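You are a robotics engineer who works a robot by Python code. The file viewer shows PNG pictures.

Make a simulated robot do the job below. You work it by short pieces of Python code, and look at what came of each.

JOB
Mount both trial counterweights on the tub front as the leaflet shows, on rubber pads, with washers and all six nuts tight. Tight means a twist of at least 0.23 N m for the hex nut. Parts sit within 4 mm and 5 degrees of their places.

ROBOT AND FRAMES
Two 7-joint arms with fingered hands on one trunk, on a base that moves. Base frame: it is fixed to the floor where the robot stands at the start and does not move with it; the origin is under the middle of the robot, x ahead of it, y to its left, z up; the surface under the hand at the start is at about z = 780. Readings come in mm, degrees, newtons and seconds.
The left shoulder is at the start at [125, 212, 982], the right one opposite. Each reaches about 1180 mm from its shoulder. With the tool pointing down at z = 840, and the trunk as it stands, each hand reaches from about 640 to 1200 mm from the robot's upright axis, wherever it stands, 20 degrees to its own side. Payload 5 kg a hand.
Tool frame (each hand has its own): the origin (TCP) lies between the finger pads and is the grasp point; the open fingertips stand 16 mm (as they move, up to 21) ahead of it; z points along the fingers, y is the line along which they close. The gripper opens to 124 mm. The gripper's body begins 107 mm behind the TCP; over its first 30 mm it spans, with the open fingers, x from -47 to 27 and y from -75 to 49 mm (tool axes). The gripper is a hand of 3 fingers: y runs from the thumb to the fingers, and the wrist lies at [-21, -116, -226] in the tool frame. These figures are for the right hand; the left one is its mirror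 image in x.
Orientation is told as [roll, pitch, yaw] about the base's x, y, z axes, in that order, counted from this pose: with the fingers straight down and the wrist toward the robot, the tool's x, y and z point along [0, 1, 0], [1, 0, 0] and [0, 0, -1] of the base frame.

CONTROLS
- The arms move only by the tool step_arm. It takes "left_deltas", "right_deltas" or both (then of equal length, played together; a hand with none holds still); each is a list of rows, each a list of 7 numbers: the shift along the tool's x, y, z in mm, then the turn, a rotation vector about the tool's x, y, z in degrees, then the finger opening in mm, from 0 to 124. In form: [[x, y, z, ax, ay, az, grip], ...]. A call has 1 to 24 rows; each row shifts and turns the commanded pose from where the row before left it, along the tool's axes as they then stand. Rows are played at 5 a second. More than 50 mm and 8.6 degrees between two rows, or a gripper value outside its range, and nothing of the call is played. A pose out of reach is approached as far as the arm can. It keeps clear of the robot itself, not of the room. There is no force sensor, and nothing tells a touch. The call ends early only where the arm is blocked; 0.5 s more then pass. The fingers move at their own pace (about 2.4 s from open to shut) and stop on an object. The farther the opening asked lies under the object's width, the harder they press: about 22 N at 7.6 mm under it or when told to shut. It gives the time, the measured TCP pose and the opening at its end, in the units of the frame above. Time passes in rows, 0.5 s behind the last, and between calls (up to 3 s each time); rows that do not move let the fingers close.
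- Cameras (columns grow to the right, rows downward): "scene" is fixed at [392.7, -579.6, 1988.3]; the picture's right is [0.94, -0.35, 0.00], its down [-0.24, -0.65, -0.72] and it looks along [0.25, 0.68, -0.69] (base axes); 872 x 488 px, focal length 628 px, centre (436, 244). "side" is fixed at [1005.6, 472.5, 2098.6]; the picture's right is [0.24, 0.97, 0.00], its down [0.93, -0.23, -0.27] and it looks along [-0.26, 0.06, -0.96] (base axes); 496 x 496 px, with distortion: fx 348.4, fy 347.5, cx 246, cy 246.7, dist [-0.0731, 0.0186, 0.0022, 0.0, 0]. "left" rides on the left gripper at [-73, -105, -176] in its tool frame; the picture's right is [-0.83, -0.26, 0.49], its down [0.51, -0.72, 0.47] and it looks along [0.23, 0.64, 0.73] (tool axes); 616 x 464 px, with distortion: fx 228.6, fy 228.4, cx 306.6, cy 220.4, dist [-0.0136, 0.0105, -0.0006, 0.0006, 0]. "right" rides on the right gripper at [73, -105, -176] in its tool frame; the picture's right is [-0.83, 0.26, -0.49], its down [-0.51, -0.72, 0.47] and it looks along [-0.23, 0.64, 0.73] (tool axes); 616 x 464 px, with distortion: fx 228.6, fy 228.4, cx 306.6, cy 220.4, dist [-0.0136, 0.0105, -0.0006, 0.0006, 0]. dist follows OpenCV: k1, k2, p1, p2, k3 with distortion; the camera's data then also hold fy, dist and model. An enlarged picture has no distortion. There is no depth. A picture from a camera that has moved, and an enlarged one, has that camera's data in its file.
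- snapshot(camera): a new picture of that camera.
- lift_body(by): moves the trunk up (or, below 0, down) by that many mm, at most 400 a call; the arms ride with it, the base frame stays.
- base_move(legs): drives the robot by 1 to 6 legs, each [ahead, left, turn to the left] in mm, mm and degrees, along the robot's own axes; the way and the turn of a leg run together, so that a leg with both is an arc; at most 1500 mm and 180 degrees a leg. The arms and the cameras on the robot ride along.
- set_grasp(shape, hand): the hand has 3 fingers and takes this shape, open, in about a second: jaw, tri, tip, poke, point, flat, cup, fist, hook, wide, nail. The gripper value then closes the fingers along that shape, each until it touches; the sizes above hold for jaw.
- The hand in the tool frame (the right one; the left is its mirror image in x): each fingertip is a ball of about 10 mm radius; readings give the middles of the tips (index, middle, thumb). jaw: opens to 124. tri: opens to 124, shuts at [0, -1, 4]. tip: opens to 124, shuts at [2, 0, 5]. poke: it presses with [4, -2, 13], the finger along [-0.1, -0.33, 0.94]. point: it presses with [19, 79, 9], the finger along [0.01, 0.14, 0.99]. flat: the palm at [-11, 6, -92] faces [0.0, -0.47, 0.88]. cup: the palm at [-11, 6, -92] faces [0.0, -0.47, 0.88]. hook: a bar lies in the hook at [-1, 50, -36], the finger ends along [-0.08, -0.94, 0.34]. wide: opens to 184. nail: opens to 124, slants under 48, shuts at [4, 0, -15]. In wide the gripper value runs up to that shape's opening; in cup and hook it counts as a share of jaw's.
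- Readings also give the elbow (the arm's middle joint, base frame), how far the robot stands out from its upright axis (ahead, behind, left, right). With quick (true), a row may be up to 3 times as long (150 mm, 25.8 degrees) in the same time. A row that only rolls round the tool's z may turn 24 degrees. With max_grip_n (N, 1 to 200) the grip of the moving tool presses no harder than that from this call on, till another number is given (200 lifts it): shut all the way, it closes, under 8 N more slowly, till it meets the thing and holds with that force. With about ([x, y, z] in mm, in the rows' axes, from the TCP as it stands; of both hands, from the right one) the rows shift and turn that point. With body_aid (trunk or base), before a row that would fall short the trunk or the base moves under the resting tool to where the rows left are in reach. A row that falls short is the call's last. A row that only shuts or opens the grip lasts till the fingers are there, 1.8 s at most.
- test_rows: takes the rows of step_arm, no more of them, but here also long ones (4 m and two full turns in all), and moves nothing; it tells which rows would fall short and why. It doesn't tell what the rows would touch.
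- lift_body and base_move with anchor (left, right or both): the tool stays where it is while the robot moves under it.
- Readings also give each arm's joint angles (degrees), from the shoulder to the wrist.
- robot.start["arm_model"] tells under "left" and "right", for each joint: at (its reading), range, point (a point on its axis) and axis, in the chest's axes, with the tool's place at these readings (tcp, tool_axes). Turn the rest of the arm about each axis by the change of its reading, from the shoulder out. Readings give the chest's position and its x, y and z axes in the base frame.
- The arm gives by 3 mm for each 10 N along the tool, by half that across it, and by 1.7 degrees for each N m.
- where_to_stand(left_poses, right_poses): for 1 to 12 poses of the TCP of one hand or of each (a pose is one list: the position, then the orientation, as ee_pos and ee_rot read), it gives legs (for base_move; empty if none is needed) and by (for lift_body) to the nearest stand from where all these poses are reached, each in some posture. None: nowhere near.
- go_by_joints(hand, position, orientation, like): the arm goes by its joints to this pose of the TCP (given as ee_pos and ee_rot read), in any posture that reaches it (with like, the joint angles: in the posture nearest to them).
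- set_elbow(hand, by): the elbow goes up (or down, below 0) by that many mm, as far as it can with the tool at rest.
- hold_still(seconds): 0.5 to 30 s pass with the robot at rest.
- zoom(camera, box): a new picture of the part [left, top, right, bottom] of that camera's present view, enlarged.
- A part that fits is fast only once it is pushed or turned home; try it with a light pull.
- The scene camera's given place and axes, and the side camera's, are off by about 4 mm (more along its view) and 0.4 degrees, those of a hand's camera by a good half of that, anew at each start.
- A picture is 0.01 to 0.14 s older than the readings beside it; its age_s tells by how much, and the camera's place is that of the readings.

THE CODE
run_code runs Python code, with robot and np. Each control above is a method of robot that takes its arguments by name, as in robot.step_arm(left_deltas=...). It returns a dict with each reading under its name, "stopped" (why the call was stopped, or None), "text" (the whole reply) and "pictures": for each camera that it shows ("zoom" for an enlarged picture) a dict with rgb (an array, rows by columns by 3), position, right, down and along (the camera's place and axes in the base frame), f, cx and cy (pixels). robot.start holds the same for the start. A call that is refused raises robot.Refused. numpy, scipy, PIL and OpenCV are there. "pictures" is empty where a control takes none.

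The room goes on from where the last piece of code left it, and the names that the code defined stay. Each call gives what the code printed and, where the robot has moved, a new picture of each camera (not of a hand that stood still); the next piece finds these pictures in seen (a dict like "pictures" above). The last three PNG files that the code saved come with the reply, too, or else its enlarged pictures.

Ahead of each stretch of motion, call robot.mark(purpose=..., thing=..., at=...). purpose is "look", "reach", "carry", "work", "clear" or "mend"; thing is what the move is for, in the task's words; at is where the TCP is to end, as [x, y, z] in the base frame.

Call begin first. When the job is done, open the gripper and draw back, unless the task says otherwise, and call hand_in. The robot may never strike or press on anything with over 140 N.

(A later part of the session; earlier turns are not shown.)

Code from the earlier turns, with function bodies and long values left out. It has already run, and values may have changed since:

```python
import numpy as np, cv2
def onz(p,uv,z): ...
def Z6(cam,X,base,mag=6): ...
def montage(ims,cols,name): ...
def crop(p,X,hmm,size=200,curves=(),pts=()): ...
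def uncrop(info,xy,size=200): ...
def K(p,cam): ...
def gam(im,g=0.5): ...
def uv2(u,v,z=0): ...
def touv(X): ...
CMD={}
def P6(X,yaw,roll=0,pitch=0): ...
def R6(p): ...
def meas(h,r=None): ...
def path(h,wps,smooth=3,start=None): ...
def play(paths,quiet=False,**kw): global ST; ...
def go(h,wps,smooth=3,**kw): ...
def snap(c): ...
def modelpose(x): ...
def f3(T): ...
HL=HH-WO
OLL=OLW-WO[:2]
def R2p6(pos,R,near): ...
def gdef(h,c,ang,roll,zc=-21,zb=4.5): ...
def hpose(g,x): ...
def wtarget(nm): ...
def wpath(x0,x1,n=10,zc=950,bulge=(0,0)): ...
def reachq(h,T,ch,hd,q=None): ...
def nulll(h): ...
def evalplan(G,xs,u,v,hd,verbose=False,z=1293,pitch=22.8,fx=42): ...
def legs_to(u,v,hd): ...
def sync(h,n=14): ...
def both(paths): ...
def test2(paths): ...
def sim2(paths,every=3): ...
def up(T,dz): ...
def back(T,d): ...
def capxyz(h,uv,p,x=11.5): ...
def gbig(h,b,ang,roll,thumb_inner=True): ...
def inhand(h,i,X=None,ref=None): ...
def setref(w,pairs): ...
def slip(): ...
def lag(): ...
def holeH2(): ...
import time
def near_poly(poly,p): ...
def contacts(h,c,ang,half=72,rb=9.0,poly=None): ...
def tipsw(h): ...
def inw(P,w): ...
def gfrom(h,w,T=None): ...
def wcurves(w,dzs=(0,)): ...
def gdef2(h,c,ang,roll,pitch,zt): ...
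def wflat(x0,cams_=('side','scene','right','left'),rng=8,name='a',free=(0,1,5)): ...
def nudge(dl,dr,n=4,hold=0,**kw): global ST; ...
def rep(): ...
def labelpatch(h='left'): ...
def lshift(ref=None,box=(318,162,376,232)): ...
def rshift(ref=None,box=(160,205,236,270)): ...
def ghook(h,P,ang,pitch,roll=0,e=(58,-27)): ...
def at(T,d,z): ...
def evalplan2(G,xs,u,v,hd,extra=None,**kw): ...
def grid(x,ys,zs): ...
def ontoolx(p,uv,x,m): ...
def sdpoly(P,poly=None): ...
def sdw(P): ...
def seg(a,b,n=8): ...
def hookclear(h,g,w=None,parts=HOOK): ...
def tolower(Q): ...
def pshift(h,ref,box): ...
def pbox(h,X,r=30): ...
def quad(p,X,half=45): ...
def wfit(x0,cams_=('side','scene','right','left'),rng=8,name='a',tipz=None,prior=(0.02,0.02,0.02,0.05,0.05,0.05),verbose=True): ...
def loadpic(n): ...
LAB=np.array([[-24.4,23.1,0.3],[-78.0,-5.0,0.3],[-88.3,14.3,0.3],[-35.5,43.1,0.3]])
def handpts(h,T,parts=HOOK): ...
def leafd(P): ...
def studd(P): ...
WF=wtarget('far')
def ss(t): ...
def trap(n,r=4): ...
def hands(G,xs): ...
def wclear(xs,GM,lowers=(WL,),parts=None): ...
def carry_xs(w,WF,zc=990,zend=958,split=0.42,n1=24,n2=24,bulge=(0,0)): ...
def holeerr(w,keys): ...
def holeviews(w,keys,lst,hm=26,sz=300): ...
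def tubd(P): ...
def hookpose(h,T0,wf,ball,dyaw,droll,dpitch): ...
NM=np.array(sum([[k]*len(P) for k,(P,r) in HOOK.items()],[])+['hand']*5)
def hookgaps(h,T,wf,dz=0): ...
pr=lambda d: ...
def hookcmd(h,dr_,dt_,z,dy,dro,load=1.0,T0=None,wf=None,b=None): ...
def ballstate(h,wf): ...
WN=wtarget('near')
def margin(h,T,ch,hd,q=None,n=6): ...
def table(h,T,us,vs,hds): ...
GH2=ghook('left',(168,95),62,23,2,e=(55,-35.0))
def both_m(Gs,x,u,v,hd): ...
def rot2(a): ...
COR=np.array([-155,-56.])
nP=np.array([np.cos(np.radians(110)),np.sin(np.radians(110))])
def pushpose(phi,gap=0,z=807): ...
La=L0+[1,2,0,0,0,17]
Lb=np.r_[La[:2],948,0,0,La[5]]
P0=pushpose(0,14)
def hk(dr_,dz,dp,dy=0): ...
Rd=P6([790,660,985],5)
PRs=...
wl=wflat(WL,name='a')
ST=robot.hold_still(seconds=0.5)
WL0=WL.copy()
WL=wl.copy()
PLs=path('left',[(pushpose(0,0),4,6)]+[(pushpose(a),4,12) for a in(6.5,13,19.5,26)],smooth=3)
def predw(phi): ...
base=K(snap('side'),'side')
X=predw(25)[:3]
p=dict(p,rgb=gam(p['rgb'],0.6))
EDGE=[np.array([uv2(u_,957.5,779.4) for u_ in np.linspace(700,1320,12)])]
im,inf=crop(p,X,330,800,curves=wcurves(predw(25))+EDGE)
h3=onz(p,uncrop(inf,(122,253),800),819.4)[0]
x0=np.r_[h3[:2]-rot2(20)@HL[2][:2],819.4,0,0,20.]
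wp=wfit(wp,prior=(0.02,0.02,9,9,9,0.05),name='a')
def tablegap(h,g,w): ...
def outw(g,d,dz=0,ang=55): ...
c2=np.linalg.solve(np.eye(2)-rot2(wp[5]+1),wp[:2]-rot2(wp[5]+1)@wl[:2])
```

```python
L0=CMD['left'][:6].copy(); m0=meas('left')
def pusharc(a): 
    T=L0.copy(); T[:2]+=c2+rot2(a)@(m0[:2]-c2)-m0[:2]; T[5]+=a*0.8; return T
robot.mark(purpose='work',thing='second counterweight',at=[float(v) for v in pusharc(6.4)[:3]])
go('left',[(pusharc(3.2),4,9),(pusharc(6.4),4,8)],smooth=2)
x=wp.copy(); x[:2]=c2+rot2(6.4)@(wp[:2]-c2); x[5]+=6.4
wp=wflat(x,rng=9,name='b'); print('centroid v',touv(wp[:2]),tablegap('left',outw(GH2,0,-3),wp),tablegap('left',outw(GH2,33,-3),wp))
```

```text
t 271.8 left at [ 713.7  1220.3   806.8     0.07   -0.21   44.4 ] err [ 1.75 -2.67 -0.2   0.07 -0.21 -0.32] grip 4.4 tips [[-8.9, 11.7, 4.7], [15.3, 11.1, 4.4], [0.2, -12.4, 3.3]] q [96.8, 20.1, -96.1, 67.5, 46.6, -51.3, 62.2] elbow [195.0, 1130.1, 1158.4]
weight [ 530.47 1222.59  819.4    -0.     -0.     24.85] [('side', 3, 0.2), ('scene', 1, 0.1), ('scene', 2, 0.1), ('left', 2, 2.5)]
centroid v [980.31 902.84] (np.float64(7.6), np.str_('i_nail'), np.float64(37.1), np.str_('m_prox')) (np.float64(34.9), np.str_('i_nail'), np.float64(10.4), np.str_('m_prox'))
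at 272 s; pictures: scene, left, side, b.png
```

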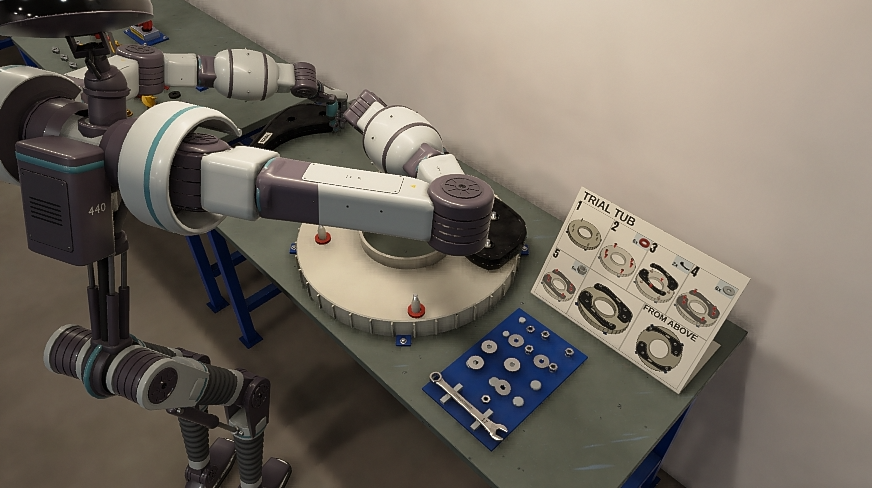

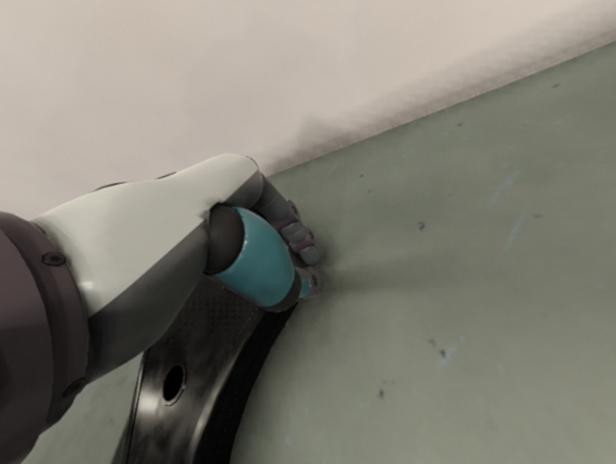

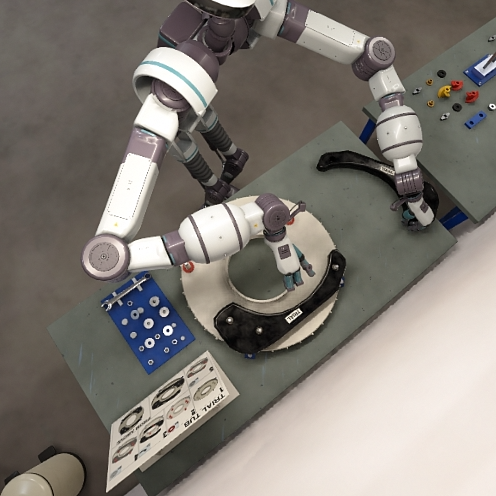

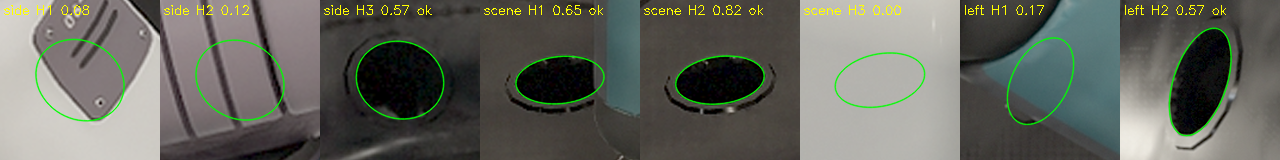

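```python
cR=np.array([-229,-110.]); aR=-6
o=contacts('right',cR,aR); print([(round(k['t']),round(k['th']),k['p'].round(0).tolist()) for k in o])
off=((o[0]['t']+o[1]['t'])/2+o[2]['t'])/2; cR=cR+off*np.array([np.cos(np.radians(aR)),np.sin(np.radians(aR))]); print(off,cR)
GRc=gdef('right',cR,aR,0,zc=-20.5); GRc['t'][:2]=cR; TRc=hpose(GRc,wp); print(TRc)
GH2=ghook('left',(168,95),62,23,2,e=(55,-35.0)); TH=hpose(outw(GH2,0,-1.5),wp); TA=hpose(outw(GH2,31,-4.5),wp); print(TH,TA)
print([min(hookclear('left',outw(GH2,31,dz)).values()) for dz in(-4,10,25,40,60)],tablegap('left',outw(GH2,31,-4.5),wp))
L0=CMD['left'][:6].copy(); bk=np.r_[modelpose(wp)[:2,:2]@nP,0,0,0,0]
Lh=up(TA,105)
PLs=path('left',[(L0-11*bk+[0,0,12,0,0,0],4,8),(L0-13*bk+[0,0,62,0,0,0],4,20),(Lh,100,22,6)],smooth=3); PLs[5:,6]=100
Rh=up(TRc,85)
PRs=path('right',[(P6([725,850,975],10),124,40),(P6([570,985,950],16),124,40),(Rh,112,36)],smooth=3)
print(len(PLs),len(PRs)); test2({'left':PLs,'right':PRs}); sim2({'left':PLs,'right':PRs},3)
PL2=path('left',[(up(TA,20),124,25),(TA,124,10)],smooth=3,start=PLs[-1]); PR2=path('right',[(up(TRc,20),112,22),(TRc,112,10)],smooth=3,start=PRs[-1])
A={'left':np.vstack([both({'left':PLs,'right':PRs})['left'],PL2[1:]]),'right':np.vstack([both({'left':PLs,'right':PRs})['right'],PR2[1:]])}
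test2(A); sim2(A,40)
```

```text
[(49, -31, [-186.0, -101.0]), (35, -21, [-204.0, -126.0]), (-42, -26, [-263.0, -110.0])]
0.0 [-229. -110.]
[ 368.92 1026.53  803.41   -0.     -0.     18.85]
[ 643.32 1314.98  767.3   -23.08   -0.63   86.45] [ 648.78 1345.5   764.3   -23.08   -0.63   86.45]
[10.7, 5.9, 0.3, 0.3, 0.3] (np.float64(33.3), np.str_('i_nail'), np.float64(11.6), np.str_('m_prox'))
17 21
every row is in reach
left fingertips at the last pose, as now bent (base frame): [[659.0, 1353.0, 861.0], [635.0, 1354.0, 860.0], [649.0, 1332.0, 872.0]]
right fingertips at the last pose, as now bent (base frame): [[405.0, 1052.0, 908.0], [417.0, 1028.0, 900.0], [405.0, 1105.0, 939.0]]
0 L [ 97.  20. -96.  67.  47. -51.  62.] R [ 89.  82. -77. 134.  44. -89.  97.] 370 ('cam', 'cam') [1161, 1254] 
3 L [ 97.  20. -96.  68.  47. -52.  62.] R [ 90.  72. -77. 132.  43. -95.  99.] 303 ('wrist', 'cam') [1164, 1228] 
6 L [100.  20. -95.  70.  49. -55.  62.] R [  91.   59.  -77.  126.   42. -100.  101.] 199 ('wrist', 'cam') [1183, 1196] 
9 L [100.  21. -93.  67.  54. -59.  65.] R [  92.   47.  -79.  123.   40. -105.  104.] 154 ('fore', 'cam') [1190, 1171] 
12 L [100.  20. -89.  57.  62. -66.  67.] R [  92.   35.  -81.  119.   39. -109.  108.] 121 ('fore', 'cam') [1190, 1148] 
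15 L [100.  16. -87.  41.  70. -72.  66.] R [  90.   24.  -84.  118.   36. -114.  113.] 100 ('elbow', 'cam') [1193, 1120] 
18 L [100.  15. -86.  38.  70. -73.  65.] R [  92.   14.  -92.  115.   39. -115.  123.] 35 ('elbow', 'cam') [1193, 1122] 
20 L [100.  15. -86.  38.  70. -73.  65.] R [  93.   10.  -95.  113.   40. -115.  127.] 28 ('elbow', 'wrist') [1193, 1123] 
every row is in reach
left fingertips at the last pose, as now bent (base frame): [[659.0, 1353.0, 756.0], [635.0, 1354.0, 755.0], [649.0, 1332.0, 767.0]]
right fingertips at the last pose, as now bent (base frame): [[405.0, 1052.0, 823.0], [417.0, 1028.0, 815.0], [405.0, 1105.0, 854.0]]
0 L [ 97.  20. -96.  67.  47. -51.  62.] R [ 89.  82. -77. 134.  44. -89.  97.] 370 ('cam', 'cam') [1161, 1254] 
28 L [ 95.   6. -86.  20.  71. -64.  57.] R [  88.   10. -100.  108.   34. -109.  128.] -2 ('elbow', 'wrist') [1143, 1086]
at 272 s; pictures: scene, side
```

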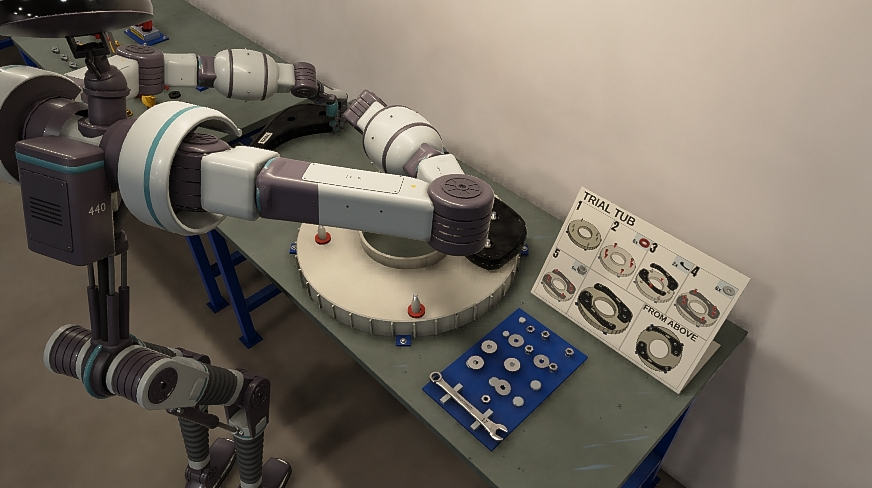

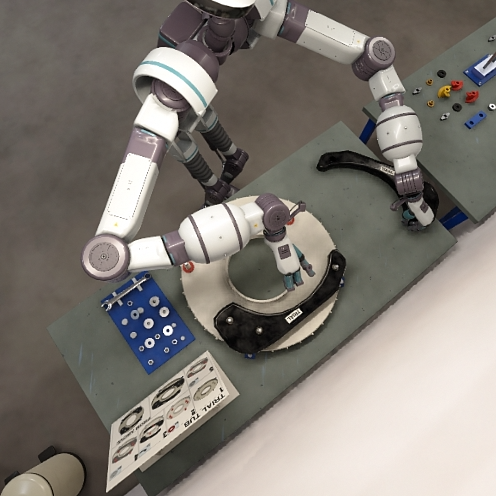

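```python
GRt=gdef('right',cR,aR+17,0,zc=-20.5); GRt['t'][:2]=cR
t0_=time.time()
for u in(290,335):
    for v in(500,580,660):
        print(u,v,[(hd,)+both_m({'left':outw(GH2,31,-4),'right':GRc},wp,u,v,hd) for hd in(14,22,30,38)])
print(time.time()-t0_)
```

```text
290 500 [(14, 46, 11, 140), (22, 40, 13, 130), (30, 32, 14, 103), (38, 22, 14, 73)]
290 580 [(14, 45, 14, 170), (22, 43, 13, 171), (30, 38, 13, 148), (38, 29, 12, 116)]
290 660 [(14, 41, 14, 208), (22, 39, 13, 208), (30, 38, 12, 192), (38, 33, 11, 159)]
335 500 [(14, 49, 9, 139), (22, 46, 11, 137), (30, 44, 12, 130), (38, 37, 18, 108)]
335 580 [(14, 45, 11, 168), (22, 42, 11, 168), (30, 40, 12, 167), (38, 40, 18, 155)]
335 660 [(14, 41, 11, 198), (22, 38, 10, 205), (30, 37, 9, 206), (38, 36, 17, 199)]
3.1980087757110596
at 272 s; pictures: none, as the robot has not moved
```

```python
robot.mark(purpose='reach',thing='second counterweight',at=[float(v) for v in TH[:3]])
PRs=path('right',[(P6([730,830,975],10),124,16)],smooth=3)
play({'left':PLs,'right':PRs})
ST=robot.base_move(legs=legs_to(330,570,30),anchor='both'); print(ST['stopped'],ST['robot x, y, heading'],ST['left_joint angles'],ST['right_joint angles'])
ST=robot.set_grasp(shape='hook',hand='left'); ST=robot.set_grasp(shape='jaw',hand='right'); print(ST['left_fingertips'],ST['right_fingertips'])
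CMD['left'][6]=124; CMD['right'][6]=124
sync('left'); sync('right')
wp2=wflat(wp,name='b')
```

```text
t 275.5 left at [ 650.9  1345.4   869.2   -23.19   -0.52   86.15] err [ 2.12 -0.1  -0.1  -0.12  0.1  -0.3 ] grip 100.1 tips [[-9.1, 59.7, 4.7], [16.0, 58.8, 5.2], [-0.4, -61.7, 4.7]] q [100.6, 14.9, -85.9, 38.3, 70.1, -73.5, 65.1] elbow [235.9, 1113.0, 1193.2]
t 275.5 right at [728.6  830.1  975.4   -0.1   -0.02   9.7 ] err [-1.4   0.1   0.4  -0.1  -0.02 -0.3 ] grip 40.0 tips [[12.0, 41.9, -20.0], [-15.6, 45.9, -12.0], [62.2, 59.4, -51.7]] q [93.9, 57.5, -80.1, 125.9, 42.5, -100.2, 102.0] elbow [778.5, 375.2, 1200.0]
None [74.7, 653.4, 30.0] [97.6, 42.6, -85.7, 74.0, 66.7, -79.0, 91.1] [95.0, 51.5, -81.3, 124.0, 41.3, -92.5, 90.1]
[[-13.1, 41.4, -20.8], [15.2, 45.8, -12.9], [-62.3, 59.7, -51.1]] [[8.9, 71.1, 4.1], [-16.2, 71.9, 5.1], [6.8, -64.8, 4.9]]
sync left [ 648.1  1346.3   868.87  -22.93   -0.87   86.31] was [ 648.78 1345.5   869.3   -23.08   -0.63   86.45] rms 0.55
sync right [727.3  831.73 975.79  -0.14   0.23  10.28] was [730. 830. 975.   0.   0.  10.] rms 1.2
weight [ 530.15 1222.96  819.4    -0.     -0.     25.06] [('side', 2, 0.7), ('side', 3, 0.3), ('scene', 2, 0.6), ('left', 1, 2.2), ('left', 2, 2.3)]
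at 281 s; pictures: scene, right, left, side, b.png
```

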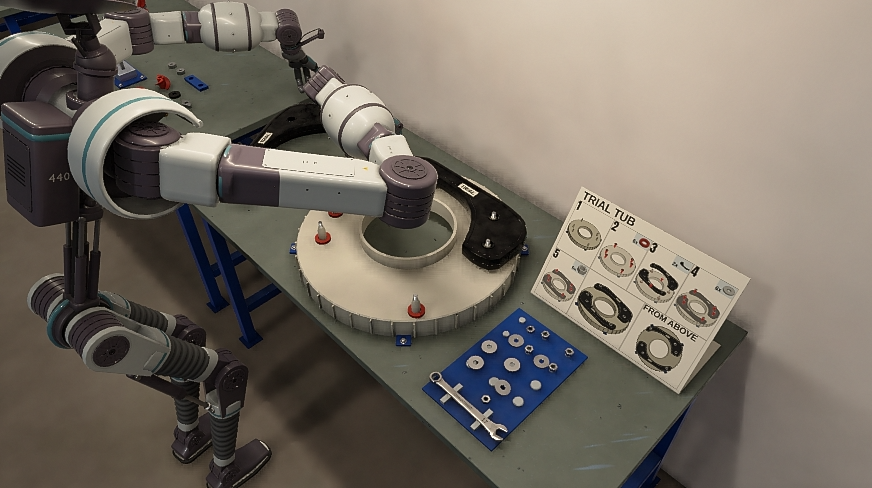

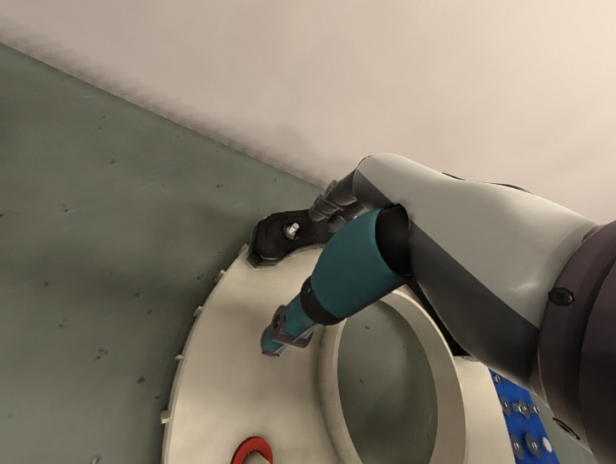

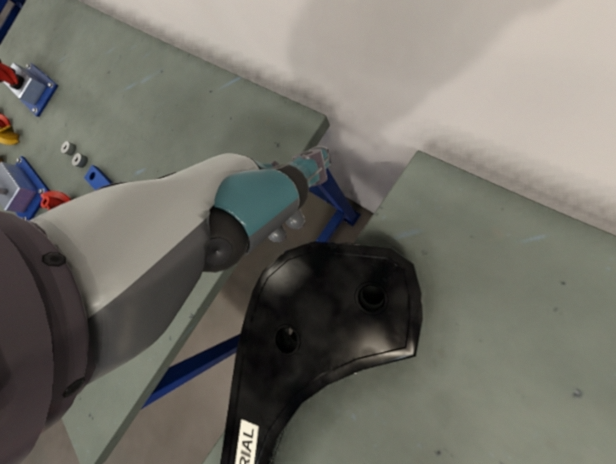

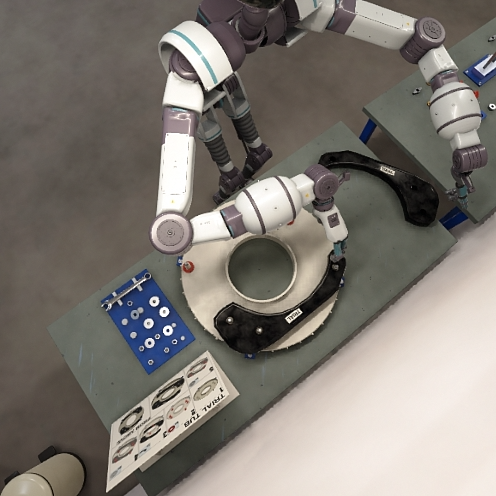

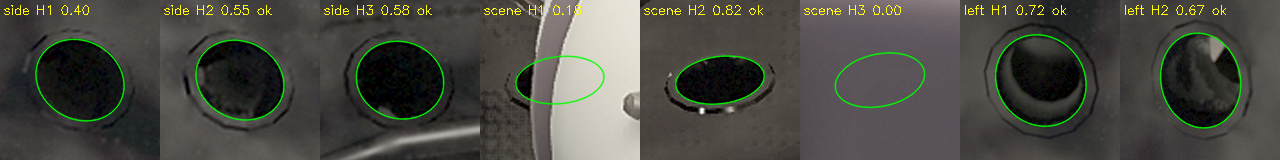

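```python
ST=robot.hold_still(seconds=0.5); sync('right'); sync('left')
ims=[]; INF=[]
for cam,mg in(('left',4),('side',6),('scene',6)):
    base=K(snap(cam),cam); X=uv2(1320,1088,780); p=K(Z6(cam,X,base,mg),cam); p=dict(p,rgb=gam(p['rgb'],0.7))
    im,info=crop(p,X,70,450,curves=[np.array([uv2(u_,1085,780) for u_ in(1200,1320)]+[uv2(1320,1200,780)])]); ims.append(im)
montage(ims,3,'a')
PL2=path('left',[(up(TA,60),124,22),(up(TA,15),124,15),(TA,124,8)],smooth=3)
PR2=path('right',[(P6([570,975,950],15),112,40),(up(TRc,90),112,38),(up(TRc,20),112,24),(TRc,112,10)],smooth=3)
print(len(PL2),len(PR2)); test2({'left':PL2,'right':PR2}); sim2({'left':PL2,'right':PR2},4)
```

```text
sync right [728.57 832.41 975.32  -0.14   0.21  10.18] was [727.3  831.73 975.79  -0.14   0.23  10.28] rms 0.38
sync left [ 648.1  1346.3   868.87  -22.93   -0.87   86.31] was [ 648.1  1346.3   868.87  -22.93   -0.87   86.31] rms 0.55
11 20
every row is in reach
left fingertips at the last pose, as now bent (base frame): [[664.0, 1391.0, 767.0], [637.0, 1394.0, 758.0], [714.0, 1416.0, 790.0]]
right fingertips at the last pose, as now bent (base frame): [[434.0, 1058.0, 799.0], [443.0, 1034.0, 798.0], [301.0, 1003.0, 801.0]]
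0 L [ 97.  43. -86.  74.  67. -79.  91.] R [ 95.  51. -81. 124.  41. -92.  90.] 353 ('wrist', 'cam') [1193, 1195] 
4 L [ 95.  41. -87.  71.  66. -76.  91.] R [  94.   40.  -83.  125.   39. -100.   97.] 286 ('fore', 'cam') [1174, 1170] 
8 L [ 92.  39. -87.  67.  64. -72.  91.] R [  92.   25.  -87.  124.   36. -108.  105.] 208 ('fore', 'cam') [1151, 1133] 
12 L [ 91.  39. -88.  67.  64. -71.  90.] R [  91.   11.  -95.  124.   34. -114.  117.] 148 ('upper', 'cam') [1147, 1108] 
16 L [ 91.  39. -88.  67.  64. -71.  90.] R [  86.    8. -102.  119.   28. -111.  120.] 155 ('upper', 'wrist') [1147, 1069] 
19 L [ 91.  39. -88.  67.  64. -71.  90.] R [  85.    8. -104.  118.   27. -109.  120.] 170 ('upper', 'wrist') [1147, 1060]
at 282 s; pictures: scene, side, a.png
```

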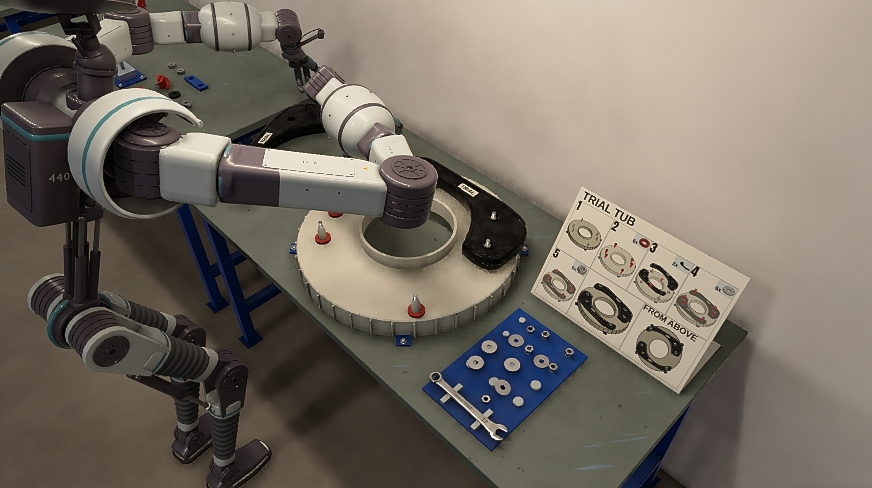

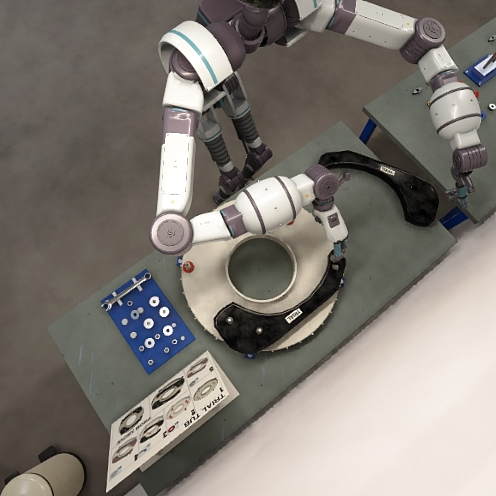

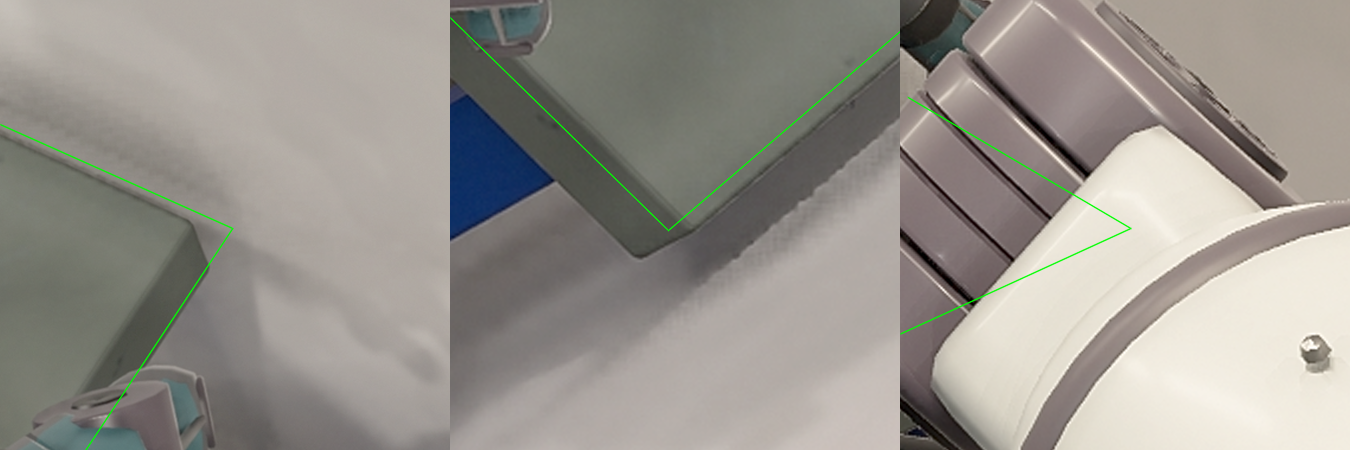

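```python
wp=(wp+wp2)/2; TRc=hpose(GRc,wp); TH=hpose(outw(GH2,0,-1.5),wp); TA=hpose(outw(GH2,35,-4.5),wp)
PL2=path('left',[(up(TA,80),124,6,8,6),(up(TA,15),124,12),(TA,124,6)],smooth=3)
robot.mark(purpose='reach',thing='second counterweight',at=[float(v) for v in TRc[:3]])
PR2=path('right',[(P6([570,975,950],15),112,40),(up(TRc,90),112,38),(up(TRc,20),112,24),(TRc,112,10)],smooth=3)
play({'left':PL2,'right':PR2})
def tipstate(w):
    for h in('left','right'):
        T=tipsw(h); print(h,[ (inw(t,w).round(1).tolist(),round(float(sdpoly([inw(t,w)])[0]),1)) for t in T])
tipstate(wp); ims=[]
for h,X,cam,mg,hm in(('left',tipsw('left')[0],'left',2.2,70),('left',tipsw('left')[0],'side',6,70),('right',meas('right')[:3],'right',1.8,80)):
    base=K(snap(cam),cam); p=K(Z6(cam,X,base,mg),cam); p=dict(p,rgb=gam(p['rgb'],0.6)); ims.append(crop(p,X,hm,520,pts=tipsw(h),curves=wcurves(wp))[0])
montage(ims,3,'a')
```

```text
t 286.0 left at [ 649.5  1348.6   764.7   -23.2    -0.67   86.27] err [ 0.4  -1.23  0.4  -0.12  0.   -0.28] grip 39.7 tips [[-13.1, 41.4, -20.8], [15.2, 45.8, -12.9], [-62.3, 59.7, -51.1]] q [91.1, 38.7, -86.5, 66.2, 63.9, -71.4, 89.8] elbow [197.5, 1283.2, 1141.5]
t 286.0 right at [ 368.4 1025.3  801.6    0.     0.    18.9] err [-0.7  -1.13 -1.81  0.    0.   -0.05] grip 111.5 tips [[8.4, 66.2, 5.0], [-16.2, 64.8, 4.7], [-0.6, -66.0, 3.4]] q [95.4, 4.4, -112.4, 118.0, 35.5, -103.2, 130.8] elbow [621.9, 724.8, 1133.7]
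left [([194.5, 98.4, -51.3], 19.4), ([170.3, 112.4, -61.4], 15.2), ([250.7, 100.8, -28.9], 69.4)]
right [([-163.4, -109.4, -22.8], 23.4), ([-167.4, -133.7, -22.5], 34.9), ([-295.8, -104.4, -21.2], 30.9)]
at 286 s; pictures: scene, right, left, side, a.png
```

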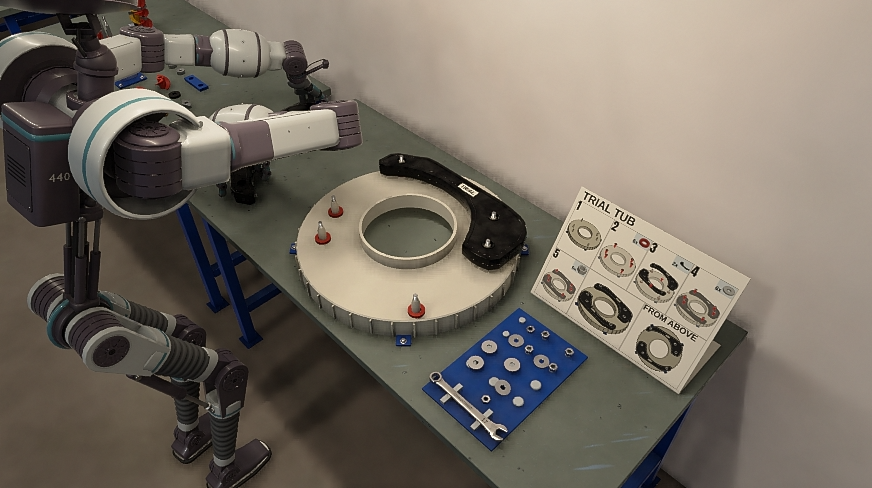

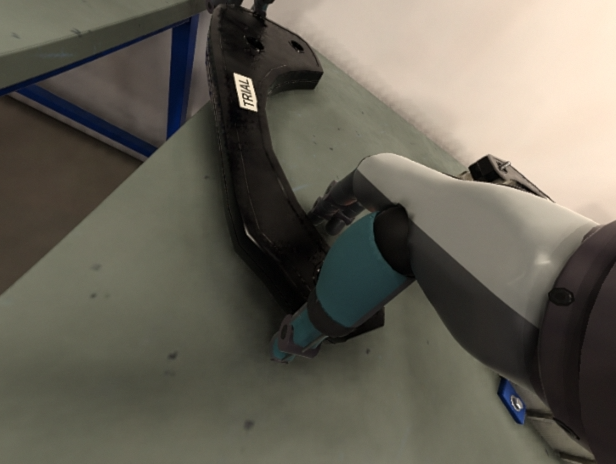

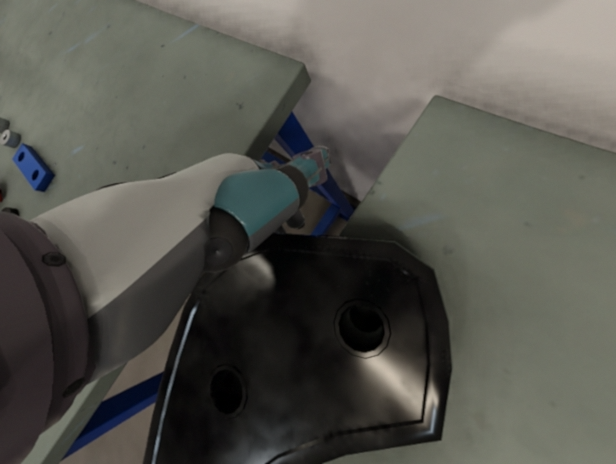

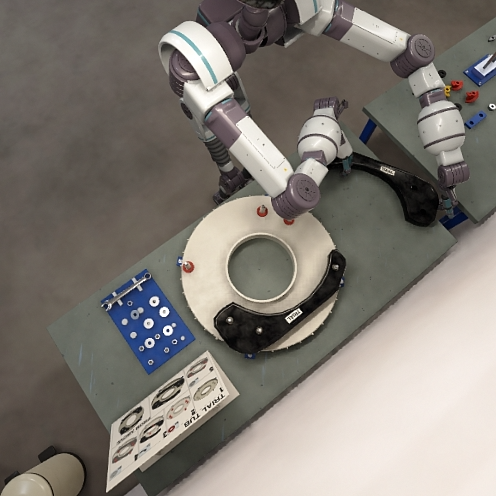

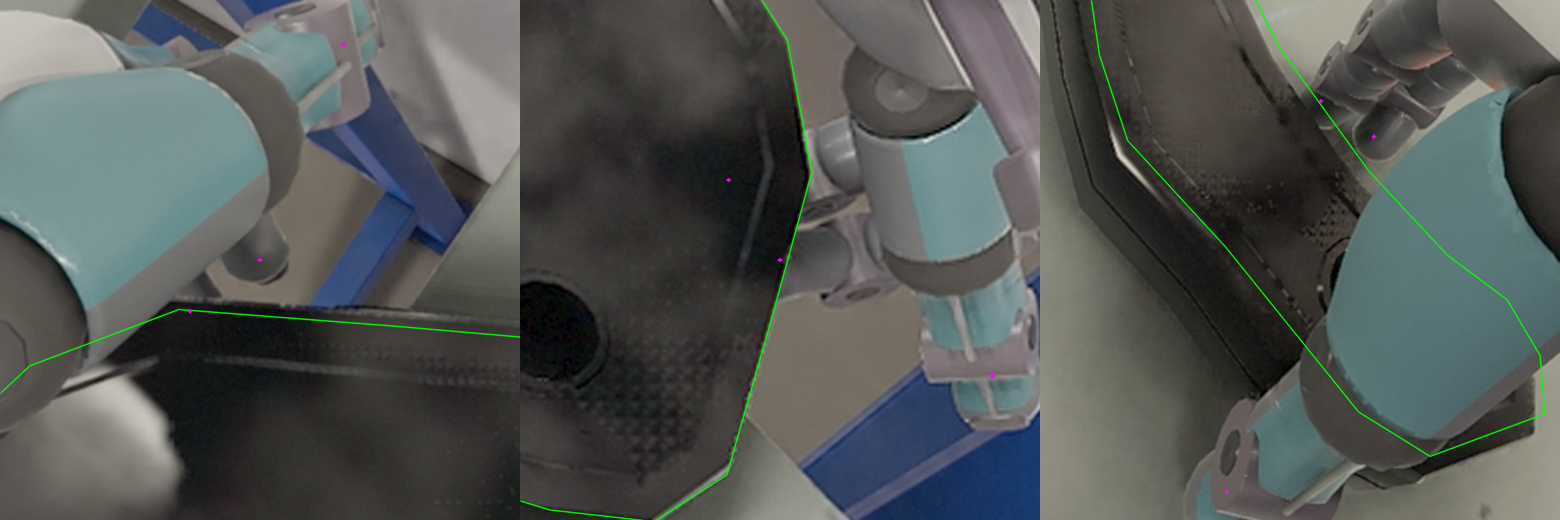

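```python
yR=R6(TRc)[:,1]; TRc2=TRc.copy(); TRc2[:3]+=-2*yR+[0,0,1.5]
TH=hpose(outw(GH2,-1,-5.5),wp)
PL2=path('left',[(up(TA,-1.2),124,10,8,4),(TH,124,3)],smooth=2)
PR2=path('right',[(TRc2,0,10,8,1),(TRc2,0,10,8,15)],smooth=1)
play({'left':PL2,'right':PR2}); tipstate(wp)
```

```text
t 289.8 left at [ 643.8  1315.8   765.    -23.2    -0.75   86.47] err [ 0.98  1.42  1.7  -0.12 -0.08 -0.08] grip 39.7 tips [[-13.1, 41.4, -20.8], [15.2, 45.8, -12.9], [-62.3, 59.7, -51.1]] q [91.0, 39.9, -87.6, 72.2, 62.8, -72.6, 94.9] elbow [188.2, 1290.1, 1144.5]
t 289.8 right at [ 367.4 1024.4  803.8    0.     0.    18.7] err [ 0.19 -1.38 -1.11  0.    0.   -0.25] grip 62.6 tips [[6.3, 45.1, 4.3], [-16.5, 33.9, 3.3], [0.9, -45.1, 3.2]] q [95.2, 4.2, -112.2, 118.1, 35.7, -103.7, 131.0] elbow [622.8, 725.0, 1131.4]
left [([175.3, 71.2, -51.0], -11.0), ([151.1, 85.1, -61.1], -18.1), ([231.6, 73.8, -28.6], 39.6)]
right [([-185.9, -109.8, -19.9], 5.7), ([-199.5, -131.2, -18.9], 6.3), ([-276.1, -105.3, -18.8], 13.6)]
at 290 s; pictures: scene, right, left, side
```

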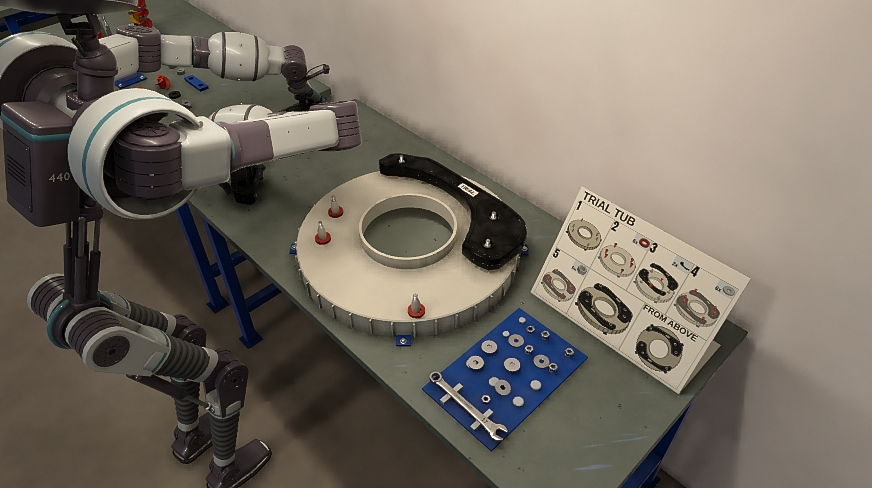

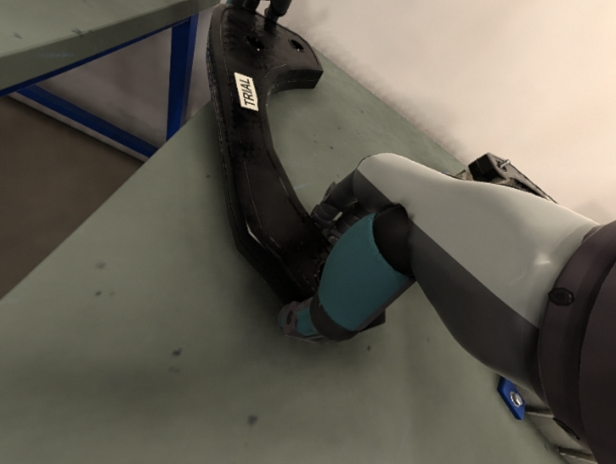

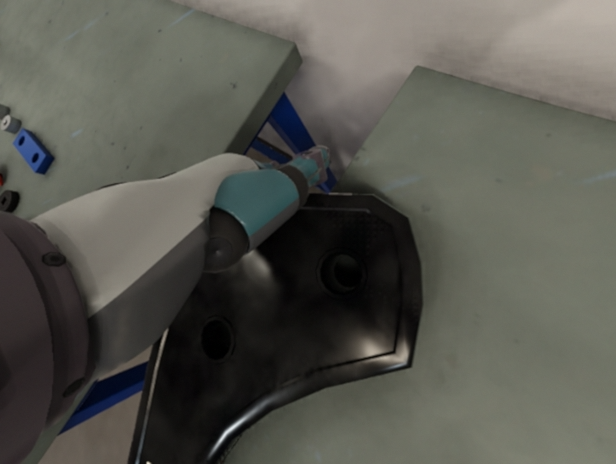

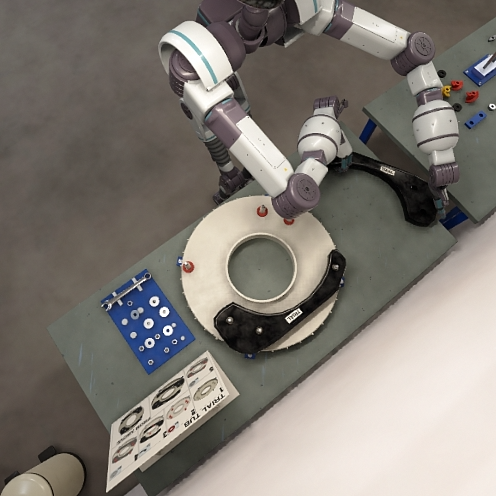

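```python
robot.mark(purpose='carry',thing='second counterweight',at=[float(v) for v in TH[:3]+[0,0,30]])
TR2=TRc2+[0,0,-1,0,0,17]; TH2=hpose(outw(GH2,-3,-1),wp)
play({'right':path('right',[(TR2,0,10,4)],smooth=1),'left':path('left',[(hpose(outw(GH2,-3,-4),wp),124,3,8,2),(TH2,124,3,8,3)],smooth=1)})
M0={h:meas(h) for h in CMD}; LB0=labelpatch(); RB0=labelpatch('right')
BR=pbox('right',wp[:3]+modelpose(wp)@LAB.mean(0),28); BL=pbox('left',wp[:3]+modelpose(wp)@HL[0],36)
nudge([-1,-1.5,32],[0.5,1,24],n=10); print(pshift('left',LB0,BL),pshift('right',RB0,BR))
TZ2=[('right',[0,1,2],-19.5),('left',[0],-47.5)]
w=wfit(wp+[0,0,15,0,0,0.7],tipz=TZ2,tipd=('right',-3.8)); tipstate(w)
```

```text
t 291.3 right at [ 368.4  1022.2   803.5    -0.36    0.01   31.8 ] err [ 1.19 -3.58 -0.41 -0.36  0.01 -4.15] grip 62.6 tips [[3.4, 45.7, 3.7], [-17.4, 30.7, 3.5], [11.4, -45.8, 3.5]] q [98.9, 6.2, -115.6, 120.7, 32.3, -94.6, 122.4] elbow [635.6, 712.8, 1161.4]
t 291.3 left at [ 643.6  1312.7   769.    -23.39   -0.55   86.25] err [ 1.13  0.29  1.2  -0.32  0.12 -0.29] grip 40.1 tips [[-12.3, 43.1, -19.3], [14.6, 47.2, -12.3], [-62.3, 59.7, -51.1]] q [91.0, 39.9, -87.4, 72.4, 63.2, -73.0, 94.6] elbow [188.3, 1289.4, 1148.3]
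left moved [-1.7 -1.  20.3 -2.4  0.6  0.2] lag [-0.4 -0.8 10.5  2.7 -0.8  0.1] [[-11.5, 43.7, -20.3], [14.1, 46.1, -11.4], [-62.0, 59.7, -50.7]]
right moved [ 1.7  1.4 15.5 -0.4 -0.5  1.6] lag [-2.4  3.2  8.9  0.7  0.5  2.6] [[3.1, 44.0, 4.5], [-15.7, 29.3, 2.8], [15.0, -47.5, 4.4]]
(array([-1.27, -0.87]), 0.865) (array([0.85, 2.45]), 0.986)
weight [ 528.72 1225.72  833.2    -2.48   -3.06   24.68] [('sideH1', 1.2), ('sideL', 0.9), ('sideL', 1.3), ('sideL', 1.2), ('sideL', 1.3), ('sceneH3', 0.5), ('rightH1', 2.6), ('rightH2', 0.9), ('rightL', 2.5), ('rightL', 1.5), ('rightL', 2.4), ('rightL', 2.2), ('leftH1', 4.6), ('leftH2', 5.2)] [1.0, 2.3] holes [[680.1, 1294.9, 838.3], [573.2, 1300.0, 832.4], [365.5, 1012.0, 833.7]]
left [([170.1, 70.8, -45.2], -15.7), ([146.6, 81.7, -53.5], -23.6), ([227.8, 70.6, -25.2], 34.8)]
right [([-186.1, -106.6, -19.7], 3.6), ([-197.7, -127.4, -18.6], 6.2), ([-278.3, -108.7, -17.1], 13.7)]
at 294 s; pictures: scene, right, left, side, a.png
```

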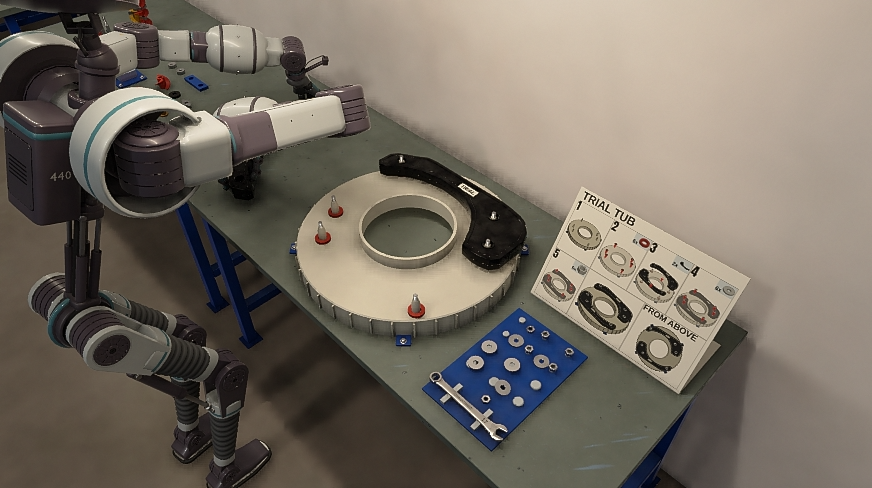

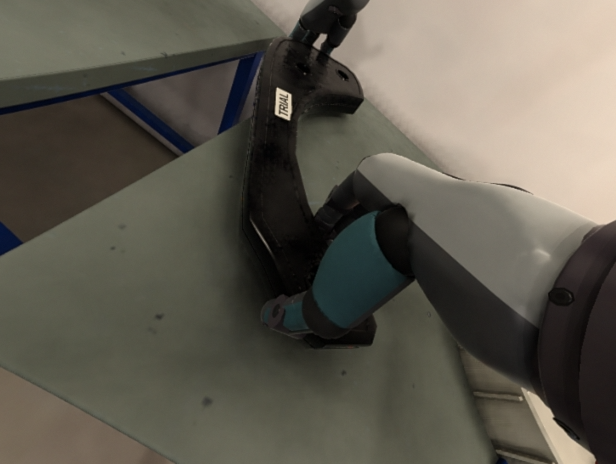

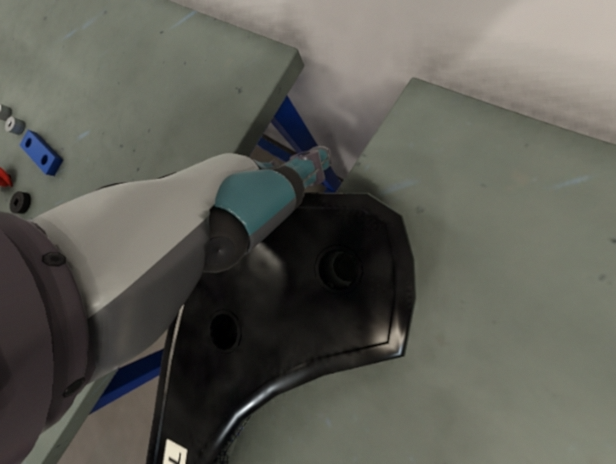

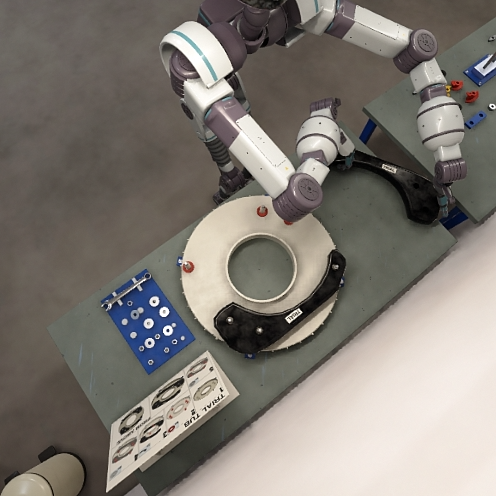

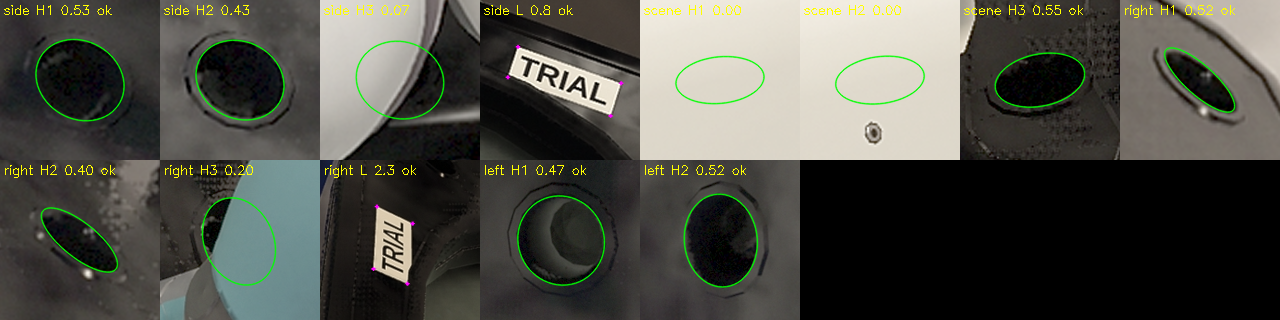

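```python
def relto(x,b): return np.r_[rot2(-b[2])@(x[:2]-b[:2]),x[2:5],x[5]-b[2]]
def fromrel(x,b): return np.r_[b[:2]+rot2(b[2])@x[:2],x[2:5],x[5]+b[2]]
bP=np.r_[uv2(100,100)[:2],55.]; bN=np.array(ST['robot x, y, heading'])
WB=fromrel(relto(up(WN,992-887.4),bP),bN); print(WB)
w0_=w.copy(); w0_[3:5]*=0.85
G={h:gfrom(h,w0_) for h in CMD}; GM={h:gfrom(h,w0_,meas(h)) for h in CMD}
n=32; k=np.arange(n+1); s=np.r_[np.zeros(7),trap(n-7,6)]
xs=w0_+(WB-w0_)*s[:,None]; xs[:,:2]+=np.outer(4*s*(1-s),[25,15]); xs[:,2]=w0_[2]+(992-w0_[2])*ss(k/17); xs[:,3:5]=np.outer(1-ss(k/14),w0_[3:5])
n=24; k=np.arange(n+1); s=np.r_[np.zeros(4),trap(n-4,5)]
xs=w0_+(WB-w0_)*s[:,None]; xs[:,:2]+=np.outer(4*s*(1-s),[25,15]); xs[:,2]=w0_[2]+(992-w0_[2])*ss(k/13); xs[:,3:5]=np.outer(1-ss(k/12),w0_[3:5])
PC=hands(G,xs)
for h in PC: print(h,'max step',np.linalg.norm(np.diff(PC[h][:,:3],axis=0),axis=1).max().round(1),np.abs(PC[h][0]-CMD[h]).max().round(2))
c_=wclear(xs,GM,lowers=(WF,)); print(c_.min(0).round(0),c_.argmin(0))
print([tablegap('left',GM['left'],x)[0].item() for x in xs[:12]])
Pw0=np.c_[OLL,np.full(len(OLL),-40.)]; print('tub',[round(tubd(x[:3]+Pw0@modelpose(x).T).min()) for x in xs],'first weight',[round(sdw(inw(x[:3]+Pw0@modelpose(x).T,WF)).min()) for x in xs])
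test2(PC); sim2(PC,4); print(legs_to(100,100,55))
```

```text
[742.62 840.38 992.     0.     0.    60.03]
left max step 27.7 0.0
right max step 42.1 0.0
[ 51. 155. 621.  77. 121.  64. 372. 364. 149.] [14 24 24 15 24 16 24 24 16]
[5.7, 7.3, 13.3, 23.8, 35.9, 49.6, 64.1, 78.3, 94.4, 111.0, 125.5, 137.0]
tub [203, 203, 203, 204, 204, 201, 191, 175, 155, 133, 114, 106, 110, 113, 113, 113, 113, 113, 113, 113, 113, 113, 113, 113, 113] first weight [353, 353, 352, 351, 351, 349, 343, 332, 312, 284, 256, 230, 209, 192, 180, 160, 138, 116, 99, 82, 74, 67, 65, 65, 65]
every row is in reach
left fingertips at the last pose, as now bent (base frame): [[769.0, 1023.0, 961.0], [747.0, 1008.0, 953.0], [797.0, 1072.0, 983.0]]
right fingertips at the last pose, as now bent (base frame): [[737.0, 628.0, 981.0], [750.0, 608.0, 982.0], [697.0, 546.0, 984.0]]
0 L [ 93.  42. -86.  77.  63. -76.  96.] R [ 102.    7. -115.  123.   33.  -93.  120.] 187 ('upper', 'wrist') [1158, 1180] 
4 L [ 95.  42. -86.  79.  64. -80.  96.] R [ 104.    8. -112.  126.   36.  -94.  119.] 177 ('upper', 'wrist') [1174, 1200] 
8 L [100.  40. -85.  80.  66. -88. 102.] R [ 111.   19. -108.  135.   40.  -89.  113.] 186 ('upper', 'cam') [1201, 1259] 
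12 L [103.  31. -84.  78.  67. -97. 115.] R [ 120.   47. -111.  143.   43.  -69.   90.] 260 ('fore', 'hand') [1217, 1318] 
16 L [ 102.   23.  -83.   76.   69. -102.  131.] R [ 127.   72. -119.  140.   55.  -49.   53.] 267 ('wrist', 'hand') [1210, 1316] 
20 L [ 101.   14.  -82.   75.   70. -106.  147.] R [ 133.   88. -121.  129.   84.  -45.    5.] 268 ('wrist', 'hand') [1199, 1286] 
24 L [ 101.   11.  -81.   75.   71. -108.  154.] R [ 134.   92. -121.  124.   95.  -47.  -13.] 269 ('wrist', 'hand') [1193, 1275] 
[[-372.8, -371.5, 25.0]]
at 294 s; pictures: scene, side
```

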